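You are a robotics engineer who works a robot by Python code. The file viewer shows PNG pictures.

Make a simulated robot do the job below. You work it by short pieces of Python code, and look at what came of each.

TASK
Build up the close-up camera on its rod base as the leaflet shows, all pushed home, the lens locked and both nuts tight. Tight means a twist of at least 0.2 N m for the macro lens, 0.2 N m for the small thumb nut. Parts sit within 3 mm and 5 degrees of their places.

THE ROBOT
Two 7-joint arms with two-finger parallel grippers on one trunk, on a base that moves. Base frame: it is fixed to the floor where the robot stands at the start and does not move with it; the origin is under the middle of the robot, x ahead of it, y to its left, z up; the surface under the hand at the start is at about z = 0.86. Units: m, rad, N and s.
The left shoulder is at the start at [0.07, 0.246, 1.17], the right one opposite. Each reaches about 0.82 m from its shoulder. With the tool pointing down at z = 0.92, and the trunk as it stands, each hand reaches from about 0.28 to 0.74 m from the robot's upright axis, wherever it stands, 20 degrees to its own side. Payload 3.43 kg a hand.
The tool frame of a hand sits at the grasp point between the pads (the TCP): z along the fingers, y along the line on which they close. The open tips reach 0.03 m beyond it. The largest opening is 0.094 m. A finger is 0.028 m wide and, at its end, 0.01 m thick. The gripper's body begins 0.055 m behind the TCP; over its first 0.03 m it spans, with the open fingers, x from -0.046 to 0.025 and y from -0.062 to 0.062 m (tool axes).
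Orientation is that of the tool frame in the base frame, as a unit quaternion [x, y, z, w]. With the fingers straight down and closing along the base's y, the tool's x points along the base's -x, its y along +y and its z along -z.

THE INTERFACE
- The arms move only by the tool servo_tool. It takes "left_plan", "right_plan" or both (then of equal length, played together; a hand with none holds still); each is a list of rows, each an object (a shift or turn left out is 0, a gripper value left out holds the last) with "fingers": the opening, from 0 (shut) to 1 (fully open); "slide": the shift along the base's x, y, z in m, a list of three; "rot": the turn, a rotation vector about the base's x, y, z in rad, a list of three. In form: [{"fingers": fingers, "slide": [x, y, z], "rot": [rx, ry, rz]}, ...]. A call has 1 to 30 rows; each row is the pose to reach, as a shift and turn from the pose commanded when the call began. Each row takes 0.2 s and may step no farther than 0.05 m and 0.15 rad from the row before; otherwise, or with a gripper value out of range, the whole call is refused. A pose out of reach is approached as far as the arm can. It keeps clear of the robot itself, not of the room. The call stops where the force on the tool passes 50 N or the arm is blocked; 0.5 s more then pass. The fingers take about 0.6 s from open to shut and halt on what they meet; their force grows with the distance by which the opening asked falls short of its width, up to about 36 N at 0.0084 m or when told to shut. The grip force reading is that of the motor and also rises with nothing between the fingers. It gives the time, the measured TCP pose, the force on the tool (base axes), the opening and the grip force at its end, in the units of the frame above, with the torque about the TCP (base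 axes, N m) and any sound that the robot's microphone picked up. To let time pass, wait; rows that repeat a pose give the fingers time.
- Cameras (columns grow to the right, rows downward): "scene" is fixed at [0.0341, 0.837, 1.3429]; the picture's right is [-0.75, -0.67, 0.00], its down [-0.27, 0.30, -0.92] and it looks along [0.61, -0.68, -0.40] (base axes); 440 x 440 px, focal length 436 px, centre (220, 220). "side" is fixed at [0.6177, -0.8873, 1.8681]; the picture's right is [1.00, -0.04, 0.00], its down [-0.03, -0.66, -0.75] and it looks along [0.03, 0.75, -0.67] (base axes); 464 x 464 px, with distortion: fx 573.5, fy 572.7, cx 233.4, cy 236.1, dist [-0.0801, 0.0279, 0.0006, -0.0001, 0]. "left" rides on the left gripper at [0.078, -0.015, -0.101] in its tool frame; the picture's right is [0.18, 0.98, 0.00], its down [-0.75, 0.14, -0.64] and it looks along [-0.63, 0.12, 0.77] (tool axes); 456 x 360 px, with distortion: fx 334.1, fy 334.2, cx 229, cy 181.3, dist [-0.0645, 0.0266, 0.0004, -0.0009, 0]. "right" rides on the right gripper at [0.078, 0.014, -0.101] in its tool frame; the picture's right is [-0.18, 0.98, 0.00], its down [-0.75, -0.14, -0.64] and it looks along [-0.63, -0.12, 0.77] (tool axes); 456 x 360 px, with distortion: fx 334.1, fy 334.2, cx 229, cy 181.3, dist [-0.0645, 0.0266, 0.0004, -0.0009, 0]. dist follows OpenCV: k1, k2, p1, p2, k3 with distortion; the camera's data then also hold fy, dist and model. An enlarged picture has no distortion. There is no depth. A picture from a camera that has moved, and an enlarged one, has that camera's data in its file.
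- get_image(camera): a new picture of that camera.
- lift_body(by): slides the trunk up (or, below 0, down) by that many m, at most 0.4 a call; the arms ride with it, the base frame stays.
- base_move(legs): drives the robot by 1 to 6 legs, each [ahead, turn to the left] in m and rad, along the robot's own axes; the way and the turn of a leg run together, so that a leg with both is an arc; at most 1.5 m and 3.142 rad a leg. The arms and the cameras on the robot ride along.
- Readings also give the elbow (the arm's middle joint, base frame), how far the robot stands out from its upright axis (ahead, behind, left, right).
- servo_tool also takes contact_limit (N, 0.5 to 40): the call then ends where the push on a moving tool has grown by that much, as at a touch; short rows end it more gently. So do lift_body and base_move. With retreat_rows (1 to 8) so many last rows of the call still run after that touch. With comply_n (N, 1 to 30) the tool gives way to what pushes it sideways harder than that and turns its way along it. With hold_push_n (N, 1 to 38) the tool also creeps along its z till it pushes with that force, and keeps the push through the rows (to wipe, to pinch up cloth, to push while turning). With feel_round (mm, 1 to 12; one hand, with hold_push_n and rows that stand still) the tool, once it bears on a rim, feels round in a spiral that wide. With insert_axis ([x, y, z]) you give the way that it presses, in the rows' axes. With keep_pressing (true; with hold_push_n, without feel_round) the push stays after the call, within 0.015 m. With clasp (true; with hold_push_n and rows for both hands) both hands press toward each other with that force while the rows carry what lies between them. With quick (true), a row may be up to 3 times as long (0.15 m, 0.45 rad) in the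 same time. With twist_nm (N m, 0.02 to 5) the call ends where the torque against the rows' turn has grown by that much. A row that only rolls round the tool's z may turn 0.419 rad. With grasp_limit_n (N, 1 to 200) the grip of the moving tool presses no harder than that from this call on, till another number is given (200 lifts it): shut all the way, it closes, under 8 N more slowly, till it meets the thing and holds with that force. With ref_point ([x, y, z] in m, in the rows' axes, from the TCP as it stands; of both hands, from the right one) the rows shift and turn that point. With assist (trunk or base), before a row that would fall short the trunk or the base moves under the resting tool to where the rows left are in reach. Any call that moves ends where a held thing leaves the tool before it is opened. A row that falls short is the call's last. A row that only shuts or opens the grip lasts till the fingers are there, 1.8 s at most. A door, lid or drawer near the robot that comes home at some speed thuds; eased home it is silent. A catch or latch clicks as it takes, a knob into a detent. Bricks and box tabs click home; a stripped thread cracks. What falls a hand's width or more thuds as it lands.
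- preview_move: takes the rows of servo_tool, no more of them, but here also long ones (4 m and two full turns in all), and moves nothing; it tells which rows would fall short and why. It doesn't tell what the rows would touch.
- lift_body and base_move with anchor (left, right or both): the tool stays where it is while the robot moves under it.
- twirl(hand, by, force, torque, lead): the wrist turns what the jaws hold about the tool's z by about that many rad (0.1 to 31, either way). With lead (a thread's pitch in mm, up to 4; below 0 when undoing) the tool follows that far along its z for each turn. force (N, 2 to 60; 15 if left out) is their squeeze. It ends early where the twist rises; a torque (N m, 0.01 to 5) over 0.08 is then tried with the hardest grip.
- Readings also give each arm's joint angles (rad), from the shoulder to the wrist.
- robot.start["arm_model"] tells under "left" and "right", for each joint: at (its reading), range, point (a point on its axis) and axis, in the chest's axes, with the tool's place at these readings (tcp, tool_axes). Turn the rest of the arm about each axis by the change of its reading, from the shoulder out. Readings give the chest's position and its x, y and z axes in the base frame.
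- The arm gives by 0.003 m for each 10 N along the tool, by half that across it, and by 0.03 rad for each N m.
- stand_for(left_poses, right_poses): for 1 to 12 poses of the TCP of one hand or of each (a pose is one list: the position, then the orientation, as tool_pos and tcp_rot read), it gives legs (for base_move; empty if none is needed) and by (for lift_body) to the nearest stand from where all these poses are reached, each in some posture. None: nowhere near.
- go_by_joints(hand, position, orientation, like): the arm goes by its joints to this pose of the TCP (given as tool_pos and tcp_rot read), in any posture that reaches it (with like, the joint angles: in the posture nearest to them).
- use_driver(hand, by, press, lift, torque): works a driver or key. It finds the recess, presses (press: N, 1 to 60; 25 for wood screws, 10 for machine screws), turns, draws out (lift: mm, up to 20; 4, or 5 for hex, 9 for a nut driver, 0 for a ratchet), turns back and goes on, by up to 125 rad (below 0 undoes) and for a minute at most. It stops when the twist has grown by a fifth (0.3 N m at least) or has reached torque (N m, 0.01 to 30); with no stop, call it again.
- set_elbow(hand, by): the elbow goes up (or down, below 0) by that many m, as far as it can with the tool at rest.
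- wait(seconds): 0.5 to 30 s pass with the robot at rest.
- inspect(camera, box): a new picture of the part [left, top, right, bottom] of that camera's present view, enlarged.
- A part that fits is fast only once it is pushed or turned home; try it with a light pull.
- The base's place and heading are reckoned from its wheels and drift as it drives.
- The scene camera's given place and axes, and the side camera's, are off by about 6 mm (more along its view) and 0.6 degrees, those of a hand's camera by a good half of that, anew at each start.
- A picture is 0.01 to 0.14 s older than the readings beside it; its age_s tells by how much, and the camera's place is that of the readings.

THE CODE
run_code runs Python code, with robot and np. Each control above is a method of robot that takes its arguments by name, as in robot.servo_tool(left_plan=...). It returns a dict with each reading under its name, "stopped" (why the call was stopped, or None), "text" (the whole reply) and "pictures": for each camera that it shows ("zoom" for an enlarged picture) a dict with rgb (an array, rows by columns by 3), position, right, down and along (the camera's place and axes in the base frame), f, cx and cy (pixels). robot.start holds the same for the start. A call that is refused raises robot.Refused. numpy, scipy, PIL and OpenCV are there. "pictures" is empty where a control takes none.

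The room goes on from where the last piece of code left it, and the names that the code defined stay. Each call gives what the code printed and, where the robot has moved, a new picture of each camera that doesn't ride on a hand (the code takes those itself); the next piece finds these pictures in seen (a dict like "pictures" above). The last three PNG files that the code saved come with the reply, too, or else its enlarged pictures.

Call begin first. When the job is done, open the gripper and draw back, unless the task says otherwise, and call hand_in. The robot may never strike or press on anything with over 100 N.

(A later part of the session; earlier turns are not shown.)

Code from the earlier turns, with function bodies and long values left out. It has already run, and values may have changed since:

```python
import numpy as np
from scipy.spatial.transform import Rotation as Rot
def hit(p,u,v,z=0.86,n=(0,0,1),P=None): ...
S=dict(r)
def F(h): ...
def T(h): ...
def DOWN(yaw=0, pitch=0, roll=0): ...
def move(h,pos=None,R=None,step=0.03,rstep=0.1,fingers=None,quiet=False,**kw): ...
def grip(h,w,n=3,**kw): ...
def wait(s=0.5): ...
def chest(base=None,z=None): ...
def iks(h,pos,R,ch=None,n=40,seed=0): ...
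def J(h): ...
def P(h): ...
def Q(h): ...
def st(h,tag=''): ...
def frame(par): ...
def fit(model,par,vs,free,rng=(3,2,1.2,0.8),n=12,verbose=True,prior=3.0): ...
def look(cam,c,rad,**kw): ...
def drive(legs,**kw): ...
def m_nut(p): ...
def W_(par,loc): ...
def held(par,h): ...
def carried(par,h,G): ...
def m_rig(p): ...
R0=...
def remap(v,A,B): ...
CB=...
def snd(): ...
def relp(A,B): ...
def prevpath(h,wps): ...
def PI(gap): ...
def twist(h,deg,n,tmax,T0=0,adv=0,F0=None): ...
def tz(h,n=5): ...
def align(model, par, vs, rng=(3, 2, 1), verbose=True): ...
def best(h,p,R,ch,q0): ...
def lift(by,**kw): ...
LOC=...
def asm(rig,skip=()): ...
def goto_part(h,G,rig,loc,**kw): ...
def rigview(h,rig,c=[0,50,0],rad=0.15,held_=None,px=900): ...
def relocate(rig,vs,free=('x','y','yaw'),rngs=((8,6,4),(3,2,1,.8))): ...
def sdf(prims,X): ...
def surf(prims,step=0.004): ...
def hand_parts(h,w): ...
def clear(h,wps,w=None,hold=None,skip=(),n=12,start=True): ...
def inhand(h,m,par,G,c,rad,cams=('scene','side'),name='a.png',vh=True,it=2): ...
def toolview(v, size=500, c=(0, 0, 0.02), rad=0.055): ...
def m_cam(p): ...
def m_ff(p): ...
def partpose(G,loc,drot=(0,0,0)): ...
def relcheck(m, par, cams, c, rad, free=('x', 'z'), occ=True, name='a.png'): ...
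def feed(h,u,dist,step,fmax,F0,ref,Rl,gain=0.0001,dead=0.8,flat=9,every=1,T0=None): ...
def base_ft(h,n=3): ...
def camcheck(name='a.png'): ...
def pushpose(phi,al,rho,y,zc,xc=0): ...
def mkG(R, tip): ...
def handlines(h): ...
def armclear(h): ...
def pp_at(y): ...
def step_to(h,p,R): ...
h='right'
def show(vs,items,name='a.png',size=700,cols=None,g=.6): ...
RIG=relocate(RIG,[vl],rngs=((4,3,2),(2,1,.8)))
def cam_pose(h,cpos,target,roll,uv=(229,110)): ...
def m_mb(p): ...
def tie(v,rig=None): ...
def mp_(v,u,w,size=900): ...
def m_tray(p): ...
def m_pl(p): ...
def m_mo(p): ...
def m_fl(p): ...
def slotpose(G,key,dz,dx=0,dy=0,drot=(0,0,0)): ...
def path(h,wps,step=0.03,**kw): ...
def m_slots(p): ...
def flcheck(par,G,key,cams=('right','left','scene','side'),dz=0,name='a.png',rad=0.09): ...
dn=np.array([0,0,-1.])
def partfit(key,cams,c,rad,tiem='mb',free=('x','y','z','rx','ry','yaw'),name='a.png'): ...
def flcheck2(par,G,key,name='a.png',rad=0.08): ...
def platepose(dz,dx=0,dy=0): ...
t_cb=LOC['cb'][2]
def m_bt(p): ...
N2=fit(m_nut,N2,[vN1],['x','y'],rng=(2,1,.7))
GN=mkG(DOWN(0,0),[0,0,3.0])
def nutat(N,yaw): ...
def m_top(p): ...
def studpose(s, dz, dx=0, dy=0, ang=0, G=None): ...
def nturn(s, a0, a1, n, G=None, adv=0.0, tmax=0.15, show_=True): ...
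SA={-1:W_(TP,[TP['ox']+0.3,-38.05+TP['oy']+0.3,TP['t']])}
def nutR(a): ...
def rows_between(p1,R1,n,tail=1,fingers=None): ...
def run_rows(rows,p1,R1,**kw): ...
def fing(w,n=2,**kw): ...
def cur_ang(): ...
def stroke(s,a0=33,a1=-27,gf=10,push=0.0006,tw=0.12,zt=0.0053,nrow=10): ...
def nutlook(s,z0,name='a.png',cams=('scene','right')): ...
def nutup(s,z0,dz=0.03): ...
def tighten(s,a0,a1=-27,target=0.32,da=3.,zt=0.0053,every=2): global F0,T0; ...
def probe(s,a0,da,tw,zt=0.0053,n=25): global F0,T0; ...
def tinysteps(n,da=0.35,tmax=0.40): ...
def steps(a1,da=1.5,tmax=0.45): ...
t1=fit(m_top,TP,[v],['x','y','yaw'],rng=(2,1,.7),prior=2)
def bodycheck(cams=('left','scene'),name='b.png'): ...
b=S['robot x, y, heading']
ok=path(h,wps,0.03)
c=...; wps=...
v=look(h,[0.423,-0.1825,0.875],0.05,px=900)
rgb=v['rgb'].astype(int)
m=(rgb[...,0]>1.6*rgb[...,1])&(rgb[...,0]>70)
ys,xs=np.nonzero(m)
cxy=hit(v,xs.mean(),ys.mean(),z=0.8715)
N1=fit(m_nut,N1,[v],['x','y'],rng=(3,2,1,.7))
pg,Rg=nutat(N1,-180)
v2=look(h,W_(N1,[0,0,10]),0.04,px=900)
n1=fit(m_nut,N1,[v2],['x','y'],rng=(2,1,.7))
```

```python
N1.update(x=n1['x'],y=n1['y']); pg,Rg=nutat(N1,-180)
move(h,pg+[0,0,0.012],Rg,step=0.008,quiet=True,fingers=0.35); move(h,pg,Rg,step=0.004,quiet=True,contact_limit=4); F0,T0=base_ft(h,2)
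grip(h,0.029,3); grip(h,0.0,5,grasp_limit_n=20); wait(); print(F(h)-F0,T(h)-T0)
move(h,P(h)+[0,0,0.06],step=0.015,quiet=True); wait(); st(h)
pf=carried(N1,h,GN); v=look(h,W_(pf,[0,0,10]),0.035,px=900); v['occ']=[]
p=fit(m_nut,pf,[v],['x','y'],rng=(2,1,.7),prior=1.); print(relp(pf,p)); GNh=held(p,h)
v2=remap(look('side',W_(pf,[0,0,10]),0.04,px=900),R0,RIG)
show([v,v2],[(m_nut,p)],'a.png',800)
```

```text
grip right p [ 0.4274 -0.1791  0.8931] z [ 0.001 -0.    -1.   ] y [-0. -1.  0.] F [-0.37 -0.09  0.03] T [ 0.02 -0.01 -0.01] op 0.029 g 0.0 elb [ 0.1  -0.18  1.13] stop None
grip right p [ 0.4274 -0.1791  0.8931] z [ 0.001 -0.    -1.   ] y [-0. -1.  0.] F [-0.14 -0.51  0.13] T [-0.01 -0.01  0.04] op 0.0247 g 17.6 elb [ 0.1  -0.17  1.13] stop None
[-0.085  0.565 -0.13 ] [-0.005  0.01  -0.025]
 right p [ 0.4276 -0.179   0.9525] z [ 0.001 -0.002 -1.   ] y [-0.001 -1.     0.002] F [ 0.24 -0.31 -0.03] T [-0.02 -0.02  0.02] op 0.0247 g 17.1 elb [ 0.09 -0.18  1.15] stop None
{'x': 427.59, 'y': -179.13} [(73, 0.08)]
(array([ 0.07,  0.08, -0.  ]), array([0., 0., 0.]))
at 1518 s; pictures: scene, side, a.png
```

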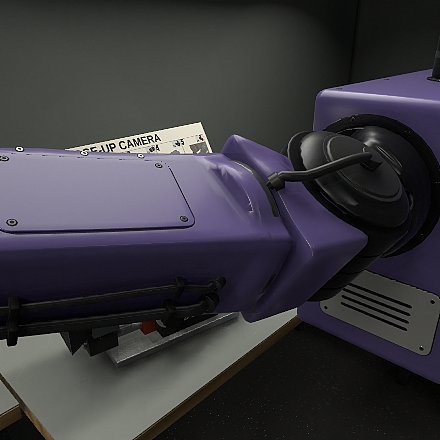

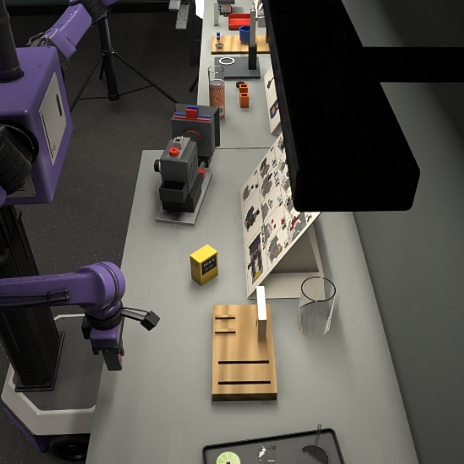

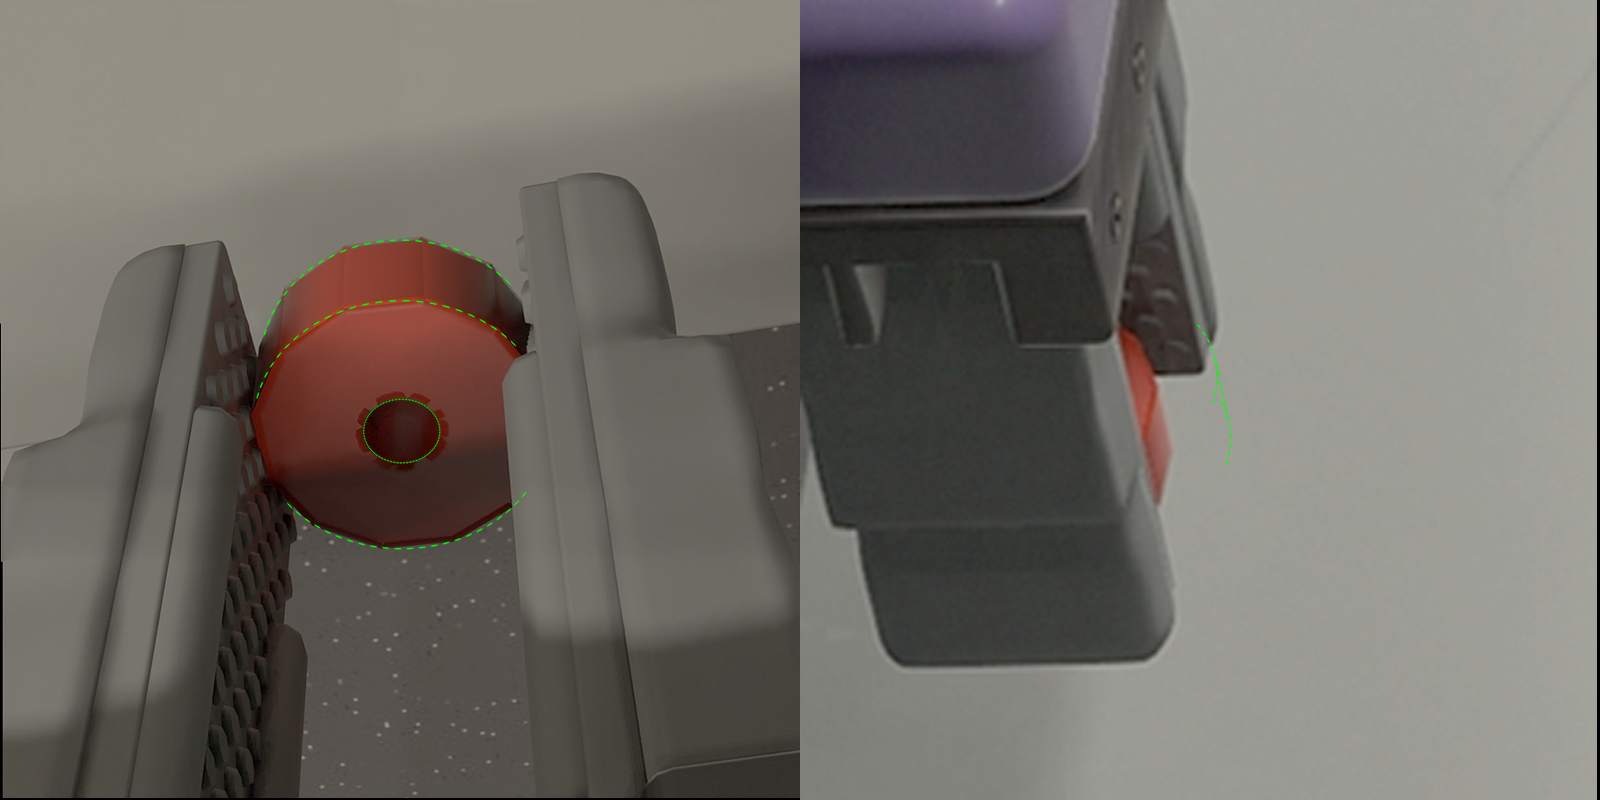

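```python
wps=[(np.array([0.45,-0.16,1.04]),Q(h)),(np.array([0.49,-0.085,1.14]),DOWN(-165,0))]
r=prevpath(h,wps); ok=path(h,wps,0.025)
if ok:
    drive([[0,0.48]]); wait(); st(h); st('left')
    vl=look('left',W_(RIG,[0,40,40]),0.19,px=1000); vl['occ']=asm(RIG)
    RIGo=dict(RIG); R1_=relocate(RIG,[vl],rngs=((6,4,3),(3,2,1,.8))); print(relp(RIG,R1_))
    vl['occ']=asm(R1_); show([vl],[(m_rig,R1_)]+asm(R1_),'a.png',1100,g=.5)
```

```text
right every row is in reach
base [0.1199, 0.3245, 0.509] chest [0.12, 0.3246, 1.222] stop None
 right p [0.6355 0.1264 1.1389] z [-0.002 -0.004 -1.   ] y [ 0.67  -0.743  0.002] F [-0.04 -0.11 -0.12] T [0.03 0.03 0.02] op 0.0247 g 17.6 elb [ 0.43 -0.12  1.22] stop None
 left p [0.3119 0.864  1.2998] z [ 0.226 -0.735 -0.64 ] y [-0.193  0.61  -0.769] F [ 0.16 -0.14  0.03] T [-0.01 -0.01 -0.01] op 0.0903 g 0.0 elb [0.01 0.86 1.27] stop None
{'x': 544.05, 'y': 446.06, 'yaw': -12.2} [(44, 0.18)]
{'x': 544.3, 'y': 446.16, 'yaw': -12.01} [(37, 0.12)]
(array([0.16, 0.43, 0.  ]), array([0.  , 0.  , 0.21]))
at 1525 s; pictures: scene, side, a.png
```

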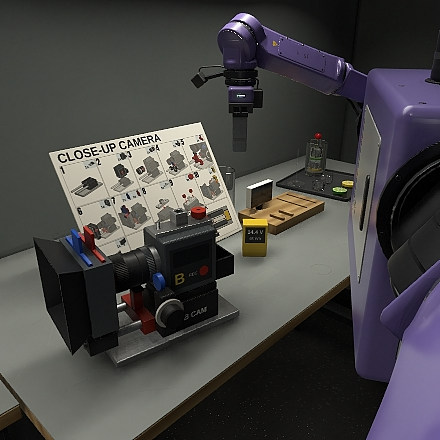

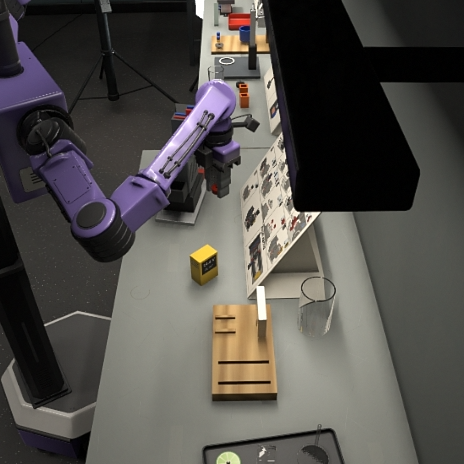

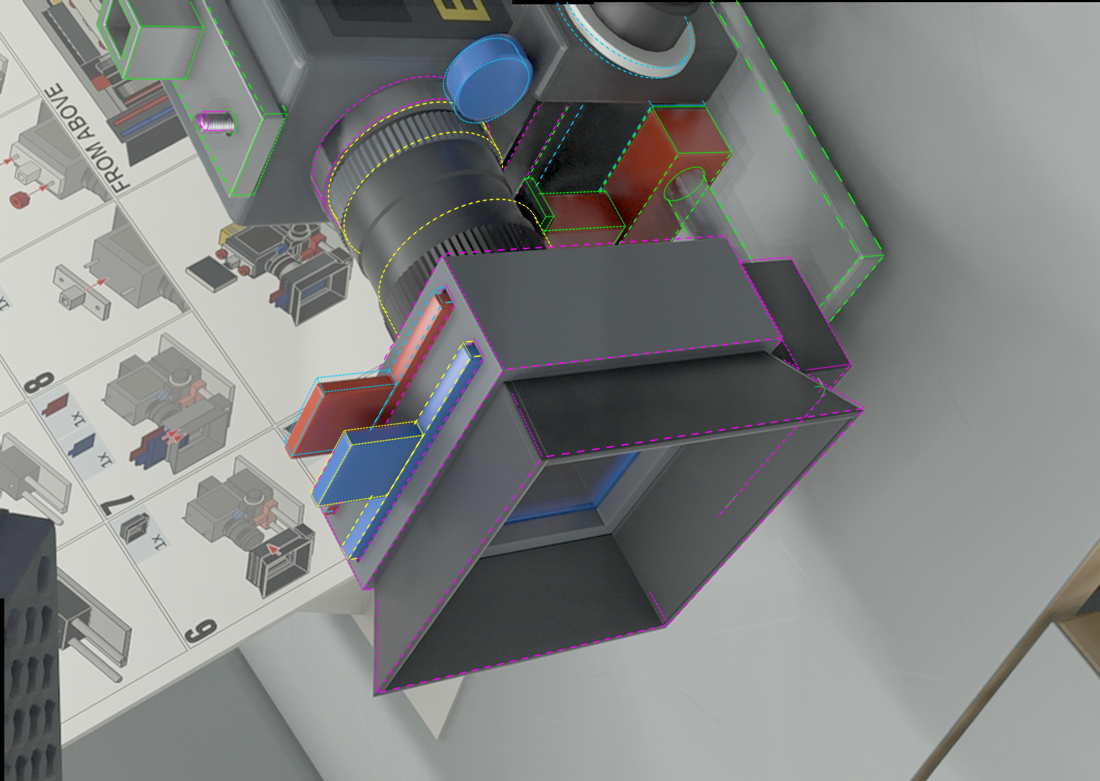

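```python
RIG.update(x=R1_['x'],y=R1_['y']); TP=dict(t1); TP['x']+=0.2; TP['y']+=0.4; TP['ox']=0.4; TP['oy']=0
ph,Rh=studpose(1,28,dy=-18)
wps=[(np.array([0.60,0.30,1.15]),Rh),(ph+[0,0,0.03],Rh),(ph,Rh)]
c=clear(h,wps,hold=(m_nut,N1,GNh),n=20); r=prevpath(h,wps)
if c>0.004 and 'every row' in r['text']:
    path(h,wps[:2],0.03); path(h,wps[2:],0.01,contact_limit=3); st(h); print(J(h))
    pf=carried(N1,h,GNh); v=look(h,W_(TP,[0,35,20]),0.05,px=1100); v['occ']=[]
    pn=fit(m_nut,pf,[v],['x','y'],rng=(1.5,1,.7),prior=1.); print('nut in hand',relp(pf,pn)); GNh=held(pn,h); v['occ']=[(m_nut,pn)]
    t1=fit(m_top,TP,[v],['x','y','yaw','ox','oy'],rng=(2,1,.7),prior=2); print(relp(TP,t1))
    show([v],[(m_top,t1),(m_nut,pn)],'a.png',1100,g=.55); vk2=v
```

```text
clear: [('held/pl', 6.6), ('fing/pl', 9.2), ('held/cb', 20.3), ('fing/cb', 23.2), ('fing/n1', 36.5), ('held/n1', 37.6)]
right every row is in reach
 right p [0.5385 0.4174 1.1128] z [-0.001  0.    -1.   ] y [ 0.971 -0.241 -0.001] F [-0.22 -0.28 -0.16] T [-0.02  0.01 -0.01] op 0.0247 g 16.9 elb [0.58 0.09 1.29] stop None
[ 1.873  0.792  1.504  2.065  1.192  1.955 -0.194]
{'x': 538.58, 'y': 417.36} [(72, 0.06)]
nut in hand (array([-0.07,  0.01,  0.  ]), array([0., 0., 0.]))
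{'x': 534.2, 'y': 397.63, 'yaw': -14.08, 'ox': -0.59, 'oy': -0.14} [(244, 0.06)]
(array([ 0.71, -0.18,  0.  ]), array([ 0. ,  0. , -0.1]))
at 1532 s; pictures: scene, side, a.png
```

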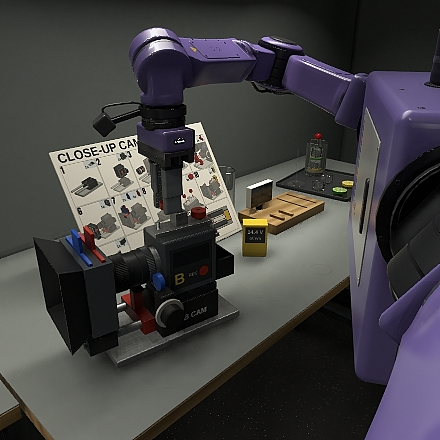

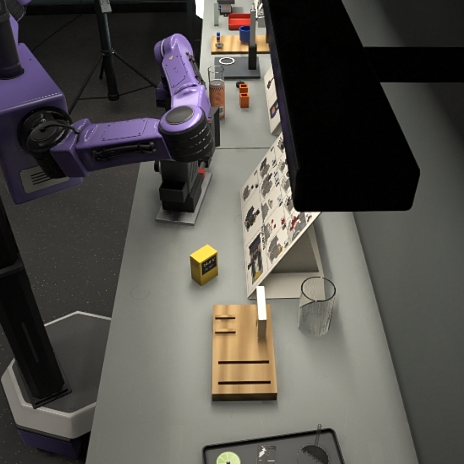

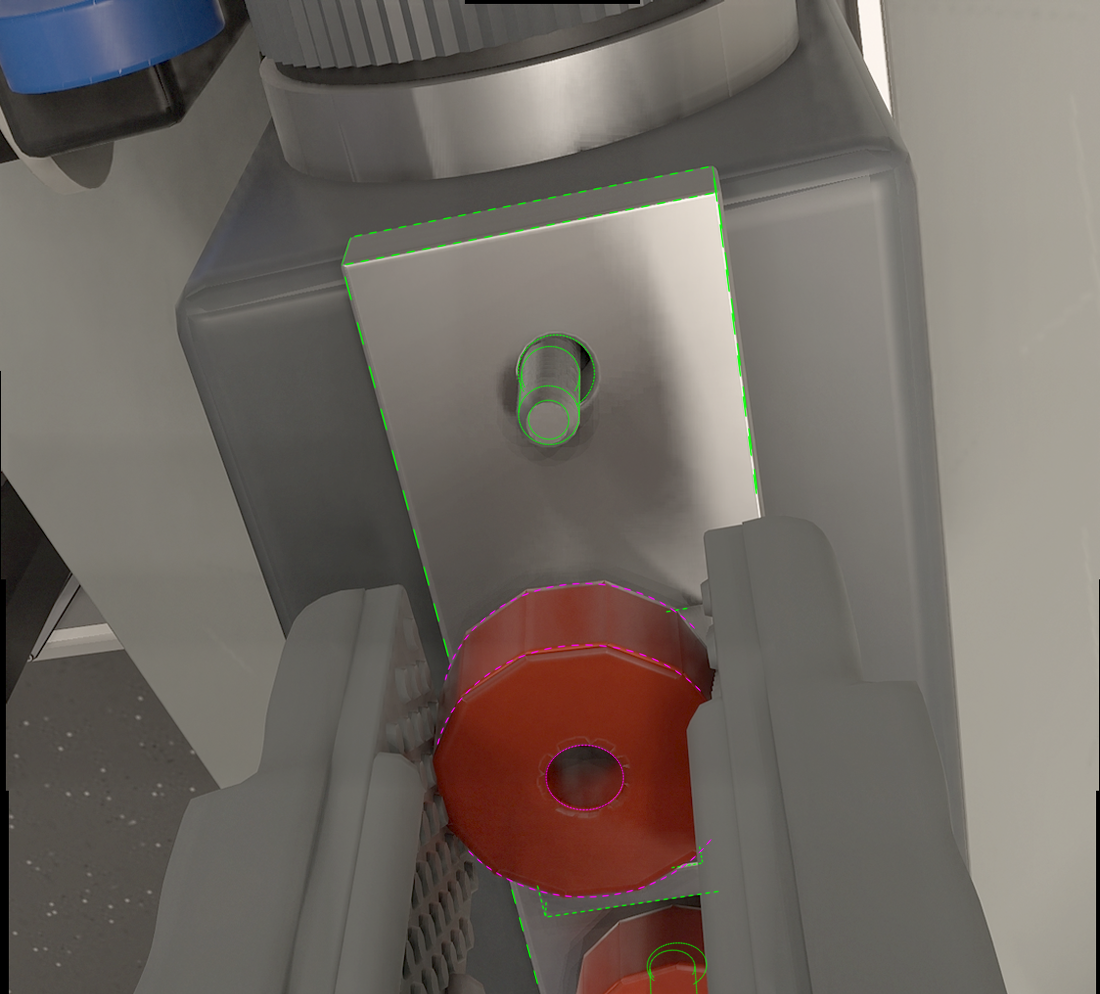

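```python
TP=dict(t1); Rl=frame(TP)[1]
path(h,[studpose(1,28,dy=0.2),studpose(1,13,dy=0.2,ang=24)],0.005,contact_limit=3); F0,T0=base_ft(h)
ref=studpose(1,0,ang=24)[0]
r=feed(h,dn,0.012,0.0005,2.5,F0,ref,Rl,T0=T0,flat=3,every=2,dead=0.5)
```

```text
cmd [-0.5  0.2 12.7] meas [-0.9  0.3 13.3] F [-0.   0.1 -0.4] T [0.01 0.   0.  ] 
cmd [-0.5  0.2 11.7] meas [-0.2  0.3 11.2] F [ 0.3  0.5 -0. ] T [ 0.03 -0.   -0.01] 
cmd [-0.5  0.3 10.7] meas [-0.1  1.5 10.4] F [ 0.4  0.1 -0.1] T [-0.03  0.    0.01] 
cmd [-0.5  0.3  9.7] meas [-0.1  0.2  8.8] F [ 0.1 -0.5  0.1] T [-0.02  0.03  0.02] 
cmd [-0.5  0.5  8.7] meas [-0.6  1.1  8.8] F [ 0.3  0.2 -0.1] T [ 0.   -0.01  0.01] 
cmd [-0.5  0.5  7.7] meas [-0.6  1.1  8.8] F [ 0.2  0.2 -0.4] T [-0.02 -0.    0.01] 
cmd [-0.5  0.5  6.7] meas [-0.8  1.3  8. ] F [ 0.4 -0.   0.1] T [0.01 0.   0.  ] 
cmd [-0.5  0.5  5.7] meas [0.2 1.5 5.5] F [ 0.2 -0.6  0. ] T [ 0.01  0.   -0.02] 
cmd [-0.5  0.5  4.7] meas [-0.5  0.7  5.8] F [-2.2  0.6  1.6] T [ 0.01  0.02 -0.03] 
cmd [-0.7  0.5  4.2] meas [-0.5  0.7  5.7] F [-1.7  1.3  3. ] T [ 0.01 -0.01 -0.05]
at 1550 s; pictures: scene, side
```

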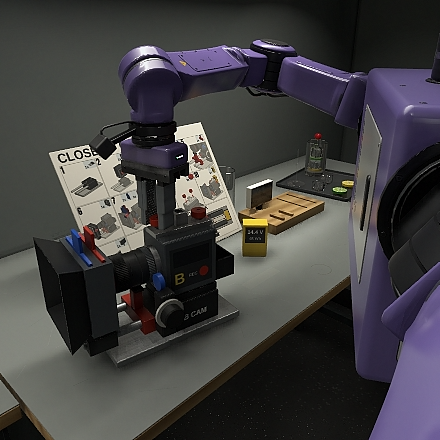

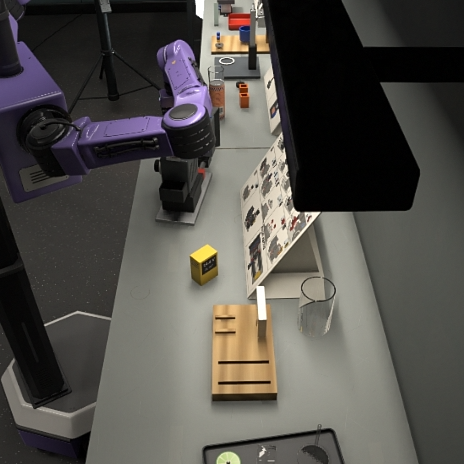

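```python
ang=nturn(1,24,-28,4,adv=0.00015)
o=P(h)+Q(h).apply(GNh[0]); SA[1]=np.array([o[0],o[1],W_(TP,[0,38,TP['t']])[2]])+np.r_[(F(h)-F0)[:2],0]*0.0001
print(Rl.inv().apply(SA[1]-W_(TP,[TP['ox'],38.05+TP['oy'],TP['t']]))*1e3)
fing(0.030,2); F0,T0=base_ft(h,2)
for k in range(12):
    if stroke(1,a0=30,a1=-30,push=0.0006 if k<4 else 0.0004,gf=12,tw=0.15,nrow=8): print('stop at stroke',k); break
d=nutup(1,2.3)
```

```text
11.0 z cmd 4.1 meas 4.9 F [ 0.1 -0.3  3. ] Tz 0.03 op 0.0236 
  -2.0 z cmd 4.1 meas 4.9 F [ 0.2 -0.2  3.2] Tz 0.04 op 0.0236 
 -15.0 z cmd 4.0 meas 4.9 F [-1.3 -1.9  3.1] Tz 0.01 op 0.0236 
 -28.0 z cmd 4.0 meas 5.3 F [0.2 0.3 3.5] Tz 0.03 op 0.0236 
[-0.7046  0.6101  0.    ]
open F 0.5 | grip 0.0251 9.5 [ 0.1 -0.4  0.1] Tz 0.02 | end -30.2 [-0.7 -0.9  0. ] Tz -0.04  
open F 0.3 | grip 0.0251 9.9 [ 0.1 -0.1  0.2] Tz -0.01 | end -29.9 [-0.5 -1.2 -0.4] Tz 0.02  
open F 0.4 | grip 0.0241 10.8 [-0.  -0.2 -0.2] Tz 0.00 | end -29.7 [-0.4 -0.7  0.5] Tz 0.01  
open F 0.6 | grip 0.0254 9.7 [ 0.4 -0.2 -0. ] Tz 0.00 | end -30.0 [-0.2 -0.5  0.3] Tz 0.03  
open F 0.6 | grip 0.0254 9.9 [ 0.3  0.  -0.2] Tz -0.01 | end -30.1 [-2.  1. -0.] Tz 0.00  
open F 0.5 | grip 0.0238 9.9 [-0.   0.   0.3] Tz 0.02 | end -30.2 [-1.8  0.3 -0. ] Tz 0.01  
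open F 0.5 | grip 0.025 10.1 [ 0.2 -0.2 -0.1] Tz 0.04 | end -30.2 [-1.5  0.2 -0.5] Tz 0.00  
open F 0.7 | grip 0.0256 9.3 [0.2 0.  0.2] Tz 0.05 | end -29.9 [ 0.2 -0.8 -0. ] Tz 0.01  
open F 0.6 | grip 0.0239 10.5 [ 0.3 -0.1  0.1] Tz 0.02 | end -29.8 [0.9 1.3 0.5] Tz 0.04  
open F 0.8 | grip 0.025 9.1 [ 0.1 -0.6 -0. ] Tz 0.00 | end -30.0 [-0.2 -0.6 -0.3] Tz 0.01  
open F 0.3 | grip 0.0252 10.0 [0.3 0.1 0. ] Tz -0.01 | end -30.2 [ 0.4 -0.2 -0. ] Tz 0.01  
open F 0.6 | grip 0.0235 11.0 [ 0.1  0.6 -0.1] Tz 0.03 | end -30.0 [-1.5  1.3 -0.2] Tz -0.03  
nut vs stud foot [-0.53 -0.04  1.44]
at 1639 s; pictures: scene, side, a.png
```

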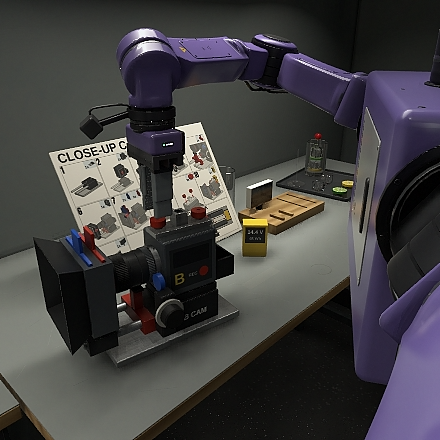

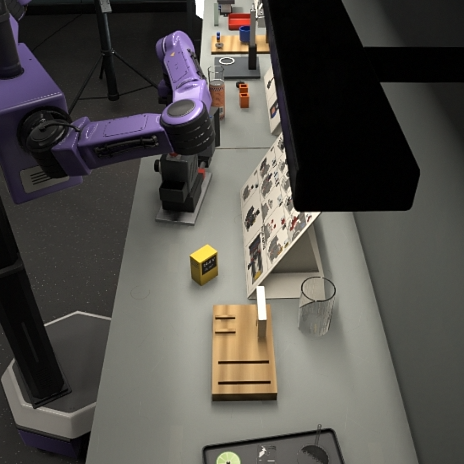

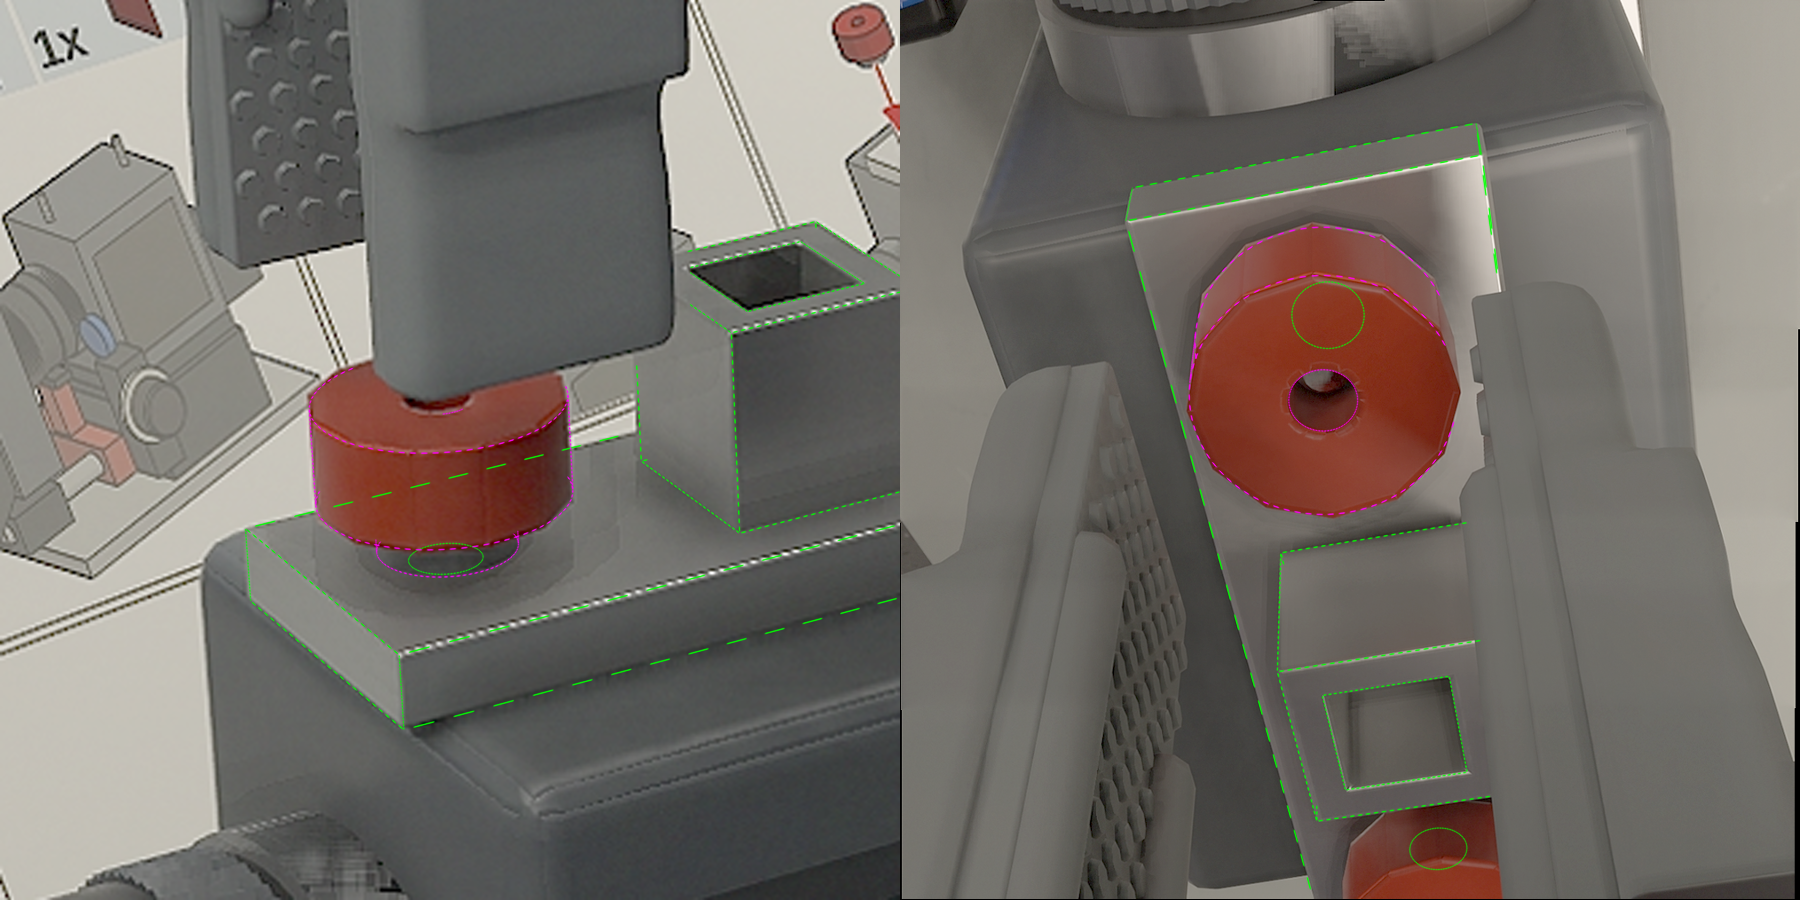

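```python
p=SA[1]+[0,0,0.030+0.0053]; move(h,p,nutR(0),step=0.005,quiet=True,contact_limit=3)
stop=stroke(1,a0=15,a1=-23,push=0.0002,gf=25,tw=0.2,nrow=7)
for k in range(18):
    if stop: break
    stop=stroke(1,a0=22,a1=-23,push=0.0002,gf=25,tw=0.2,nrow=8)
print(k,stop)
```

```text
open F 0.1 | grip 0.0232 23.6 [ 0.  -0.1  0. ] Tz -0.01 | end -23.0 [-0.  -0.7  0.5] Tz 0.06  
open F 0.3 | grip 0.0231 23.4 [ 0.3 -0.2  0.7] Tz -0.01 | end -23.0 [ 0.5 -0.2  3.2] Tz 0.04  
open F 0.5 | grip 0.0235 21.2 [-0.  0. -0.] Tz 0.03 | end -22.9 [ 0.1 -0.7  0.2] Tz 0.01  
open F 0.6 | grip 0.0232 21.8 [ 0.1 -0.2 -0.1] Tz -0.03 | end -23.0 [-0.6 -0.2  0.4] Tz 0.02  
open F 0.5 | grip 0.0234 21.4 [0.3 0.5 0.2] Tz -0.02 | end -22.8 [ 0.3 -0.1  0.3] Tz 0.02  
open F 0.6 | grip 0.0234 23.6 [ 0.1 -0.3  0.2] Tz -0.03 | end -22.9 [-2.3  1.3 -0. ] Tz 0.04  
open F 0.9 | grip 0.0232 24.1 [ 0.8 -0.3  0. ] Tz 0.00 | end -22.7 [ 0.  -0.6 -0.8] Tz 0.01  
open F 0.6 | grip 0.0233 24.0 [ 0.4 -0.2  0.1] Tz 0.04 | end -22.7 [-2.1  0.9  0.2] Tz 0.02  
open F 0.4 | grip 0.0233 24.0 [ 0.3 -0.  -0.2] Tz 0.01 | end -22.9 [-0.8 -0.6 -0.2] Tz -0.04  
open F 0.2 | grip 0.0231 23.9 [ 0.6 -0.2 -0.1] Tz 0.03 | end -22.9 [ 0.4 -0.2  0.2] Tz 0.03  
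open F 0.5 | grip 0.0232 23.9 [ 0.1 -0.4 -0.1] Tz -0.02 | end -22.8 [-0.2 -0.6 -0.1] Tz 0.02  
open F 0.4 | grip 0.0233 23.4 [1.4 1.  0.4] Tz 0.01 | end -22.9 [ 0.3 -0.4 -0.1] Tz 0.02  
open F 0.3 | grip 0.0236 23.6 [ 0.2 -0.6  0.4] Tz 0.03 | end -22.8 [2.3 2.4 0.5] Tz 0.03  
open F 0.6 | grip 0.0234 23.8 [-0.  -0.4  0.2] Tz -0.01 | end -22.8 [-0.2 -0.6  0.1] Tz 0.01  
open F 0.3 | grip 0.0234 23.9 [ 0.6 -0.  -0. ] Tz 0.04 | end -22.6 [-0.  -0.6 -0.3] Tz 0.11  
14 True
at 1732 s; pictures: scene, side
```

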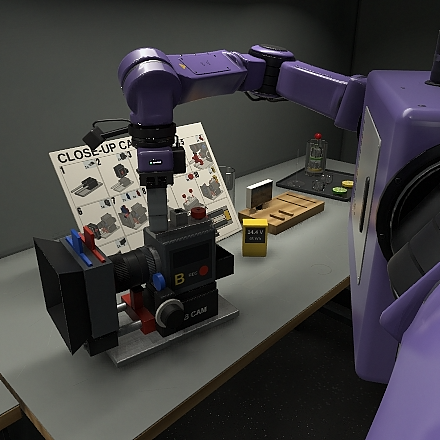

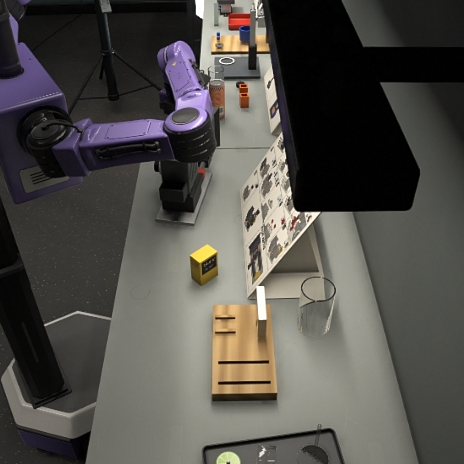

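```python
def tstroke(s,a0=22,a1=-23,da=3.,zt=0.0053,tstop=0.33):
    global F0,T0
    fing(0.030,2); p=SA[s]+[0,0,0.030+zt]; run_rows(rows_between(p,nutR(a0),6,2),p,nutR(a0)); F0,T0=base_ft(h,4)
    fing(0.0,4,grasp_limit_n=200); f,t=base_ft(h,2); op0=S[h+'_opening']; print('grip',op0,S[h+'_grasp_force'],Rl.inv().apply(f-F0).round(1),(t-T0).round(3))
    a=a0; log=[]; ts=[]; done=False
    while a>a1+1e-6:
        a=max(a1,a-(da if np.mean(ts[-2:] or [0])<0.17 else da/2)); R1=nutR(a); r=run_rows(rows_between(p,R1,1,3),p,R1); t=(T(h)-T0)[2]; ts.append(t); op=S[h+'_opening']
        log.append('%.0f:%.2f'%(a,t)+('' if abs(op-op0)<0.00025 else '(%.1f)'%(op*1e3)))
        if r['stopped'] or snd() or np.linalg.norm(F(h)-F0)>10: print('halt',r['stopped'],snd(),F(h)); done=True; break
        if op>op0+0.0007 or (len(ts)>=3 and np.mean(ts[-3:])>tstop): done=True; break
    print(' '.join(log),'op',S[h+'_opening']); return done,a
for k in range(3):
    done,a=tstroke(1)
    if done: break
```

```text
grip 0.0231 35.6 [ 0.2 -0.6  0.5] [0.005 0.045 0.003]
19:0.08 16:0.04 13:0.12 10:0.07 7:0.07 4:0.11 1:0.07 -2:0.09 -5:0.13 -8:0.06 -11:0.11 -14:0.08 -17:0.09 -20:0.22 -23:0.12 op 0.0231
grip 0.0231 36.1 [ 0.  -0.6  0.7] [-0.005  0.045 -0.022]
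19:0.12 16:0.11 13:0.18 10:0.13 7:0.11 4:0.16 1:0.11 -2:0.17 -5:0.10 -8:0.17 -11:0.13 -14:0.22 -16:0.12 -17:0.17 -20:0.15 -23:0.20 op 0.0231
grip 0.0229 35.5 [1.4 0.2 0.9] [ 0.008 -0.003  0.058]
19:0.15 16:0.15 13:0.17 10:0.17 8:0.14 6:0.20 4:0.19 2:0.20 1:0.17 -0:0.22 -2:0.18 -4:0.24 -5:0.21 -6:0.23 -8:0.24 -10:0.25 -11:0.24 -12:0.25 -14:0.28 -16:0.25 -17:0.30 -18:0.26 -20:0.29 -22:0.26 -23:0.27 op 0.023
at 1804 s; pictures: scene, side
```

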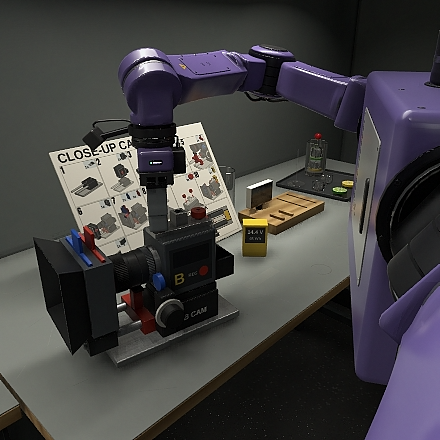

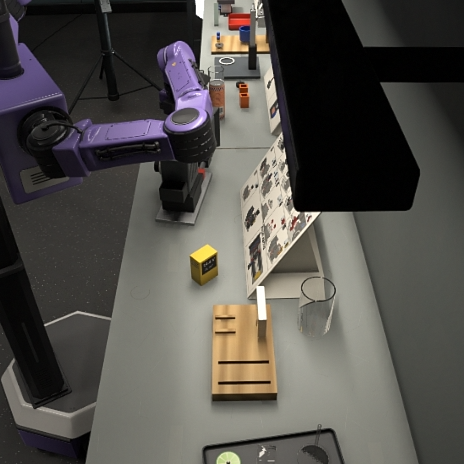

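```python
done,a=tstroke(1,da=2.)
print(done,a)
```

```text
grip 0.0233 36.1 [-0.3 -0.2 -0.2] [0.    0.025 0.012]
20:0.25 19:0.19 18:0.19 17:0.19 16:0.16 15:0.22 14:0.22 13:0.17 12:0.23 11:0.23 10:0.20 9:0.25 8:0.24 7:0.25 6:0.22 5:0.27 4:0.15 3:0.28 2:0.28 1:0.21 0:0.27 -1:0.25 -2:0.24 -3:0.28 -4:0.30 -5:0.24 -6:0.30 -7:0.27 -8:0.23 -9:0.24 -10:0.31 -11:0.25 -12:0.24 -13:0.25 -14:0.32(23.6) -15:0.20(23.6) -16:0.26(23.6) -17:0.25(23.6) -18:0.18(23.6) -19:0.30(23.6) -20:0.29(23.6) -21:0.30(23.6) -22:0.33(23.6) -23:0.23 op 0.0234
False -23
at 1852 s; pictures: scene, side
```

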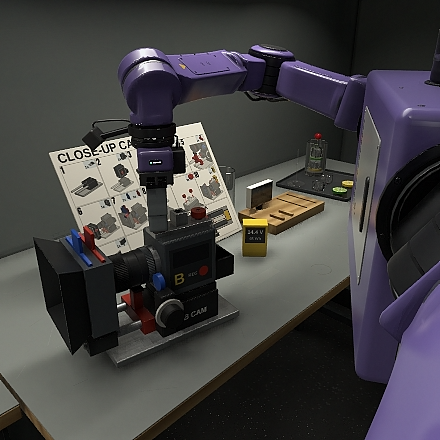

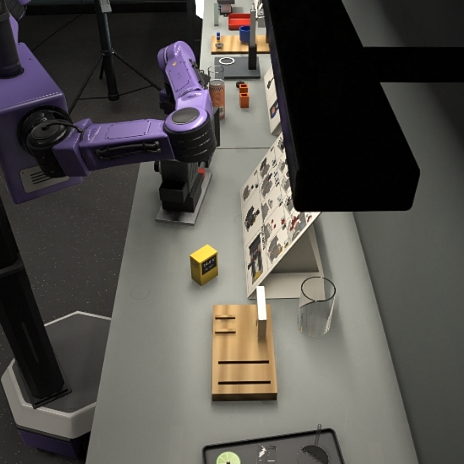

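```python
s_,a_=probe(1,22,12,0.42,n=24)
tinysteps(14,tmax=0.5)
```

```text
grip 0.0239 35.7 [ 0.5 -0.3  0.5] [0.018 0.088 0.145]
turned 11.4 Tz 0.49 F [ 0.1 -0.4 -0. ] op 0.0236 None []
10.5:0.35 10.0:0.33 9.7:0.34 9.3:0.25 9.1:0.35 8.7:0.41 8.4:0.29 8.0:0.32 7.6:0.38 7.3:0.26 6.9:0.35 6.6:0.37 6.3:0.25 5.8:0.32
rest [np.float64(0.19), np.float64(0.14), np.float64(0.21), np.float64(0.16)] op 0.0236
at 1876 s; pictures: scene, side
```

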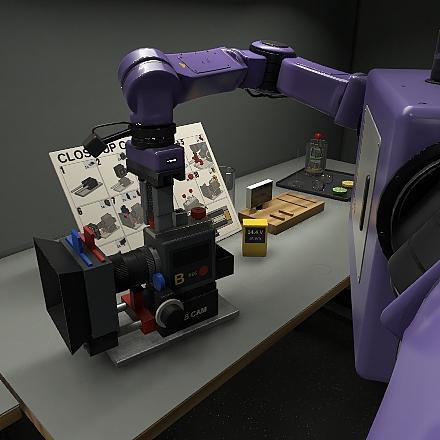

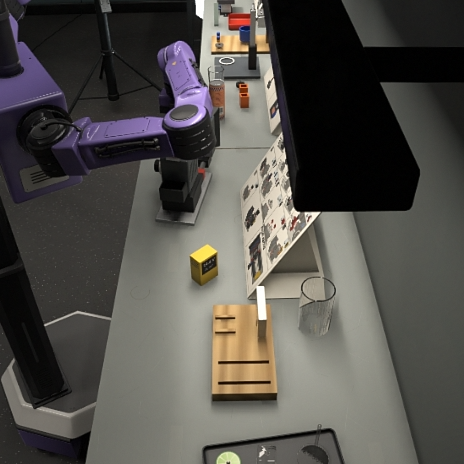

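```python
fing(0.031,3); d=nutup(1,-0.4,dz=0.04)
LOC['n2']=(m_nut,dict(N1,rx=0,ry=0),t_cb+np.array([0,-CB['s1'],CB['h']+7.3]),Rot.identity())
pv=W_(RIG,[14,0,225]); Rv=DOWN(RIG['yaw']-90,0); clear(h,[(pv,Rv)]); path(h,[(pv,Rv)],0.02)
cc=bodycheck(('left','scene','right'))
```

```text
nut vs stud foot [-0.31  0.   -0.45]
clear: [('fing/pl', 23.2), ('fing/n2', 24.7), ('fing/cb', 32.9), ('fing/n1', 57.2), ('fing/ln', 69.6), ('fing/fr', 87.0)]
tie [-0.91  0.31  1.12]
tie [-0.17  0.22  0.37]
tie [ 0.65 -0.04 -0.08]
{'x': 544.94, 'y': 447.6, 'z': 930.1, 'yaw': -13.42} [(134, 0.14), (250, 0.18), (136, 0.1)]
body in rig (array([ 0.32,  1.54, 20.44]), array([ 0.  ,  0.  , -1.21])) lens front [ 2.17 89.52 84.84]
at 1881 s; pictures: scene, side, a.png, b.png
```

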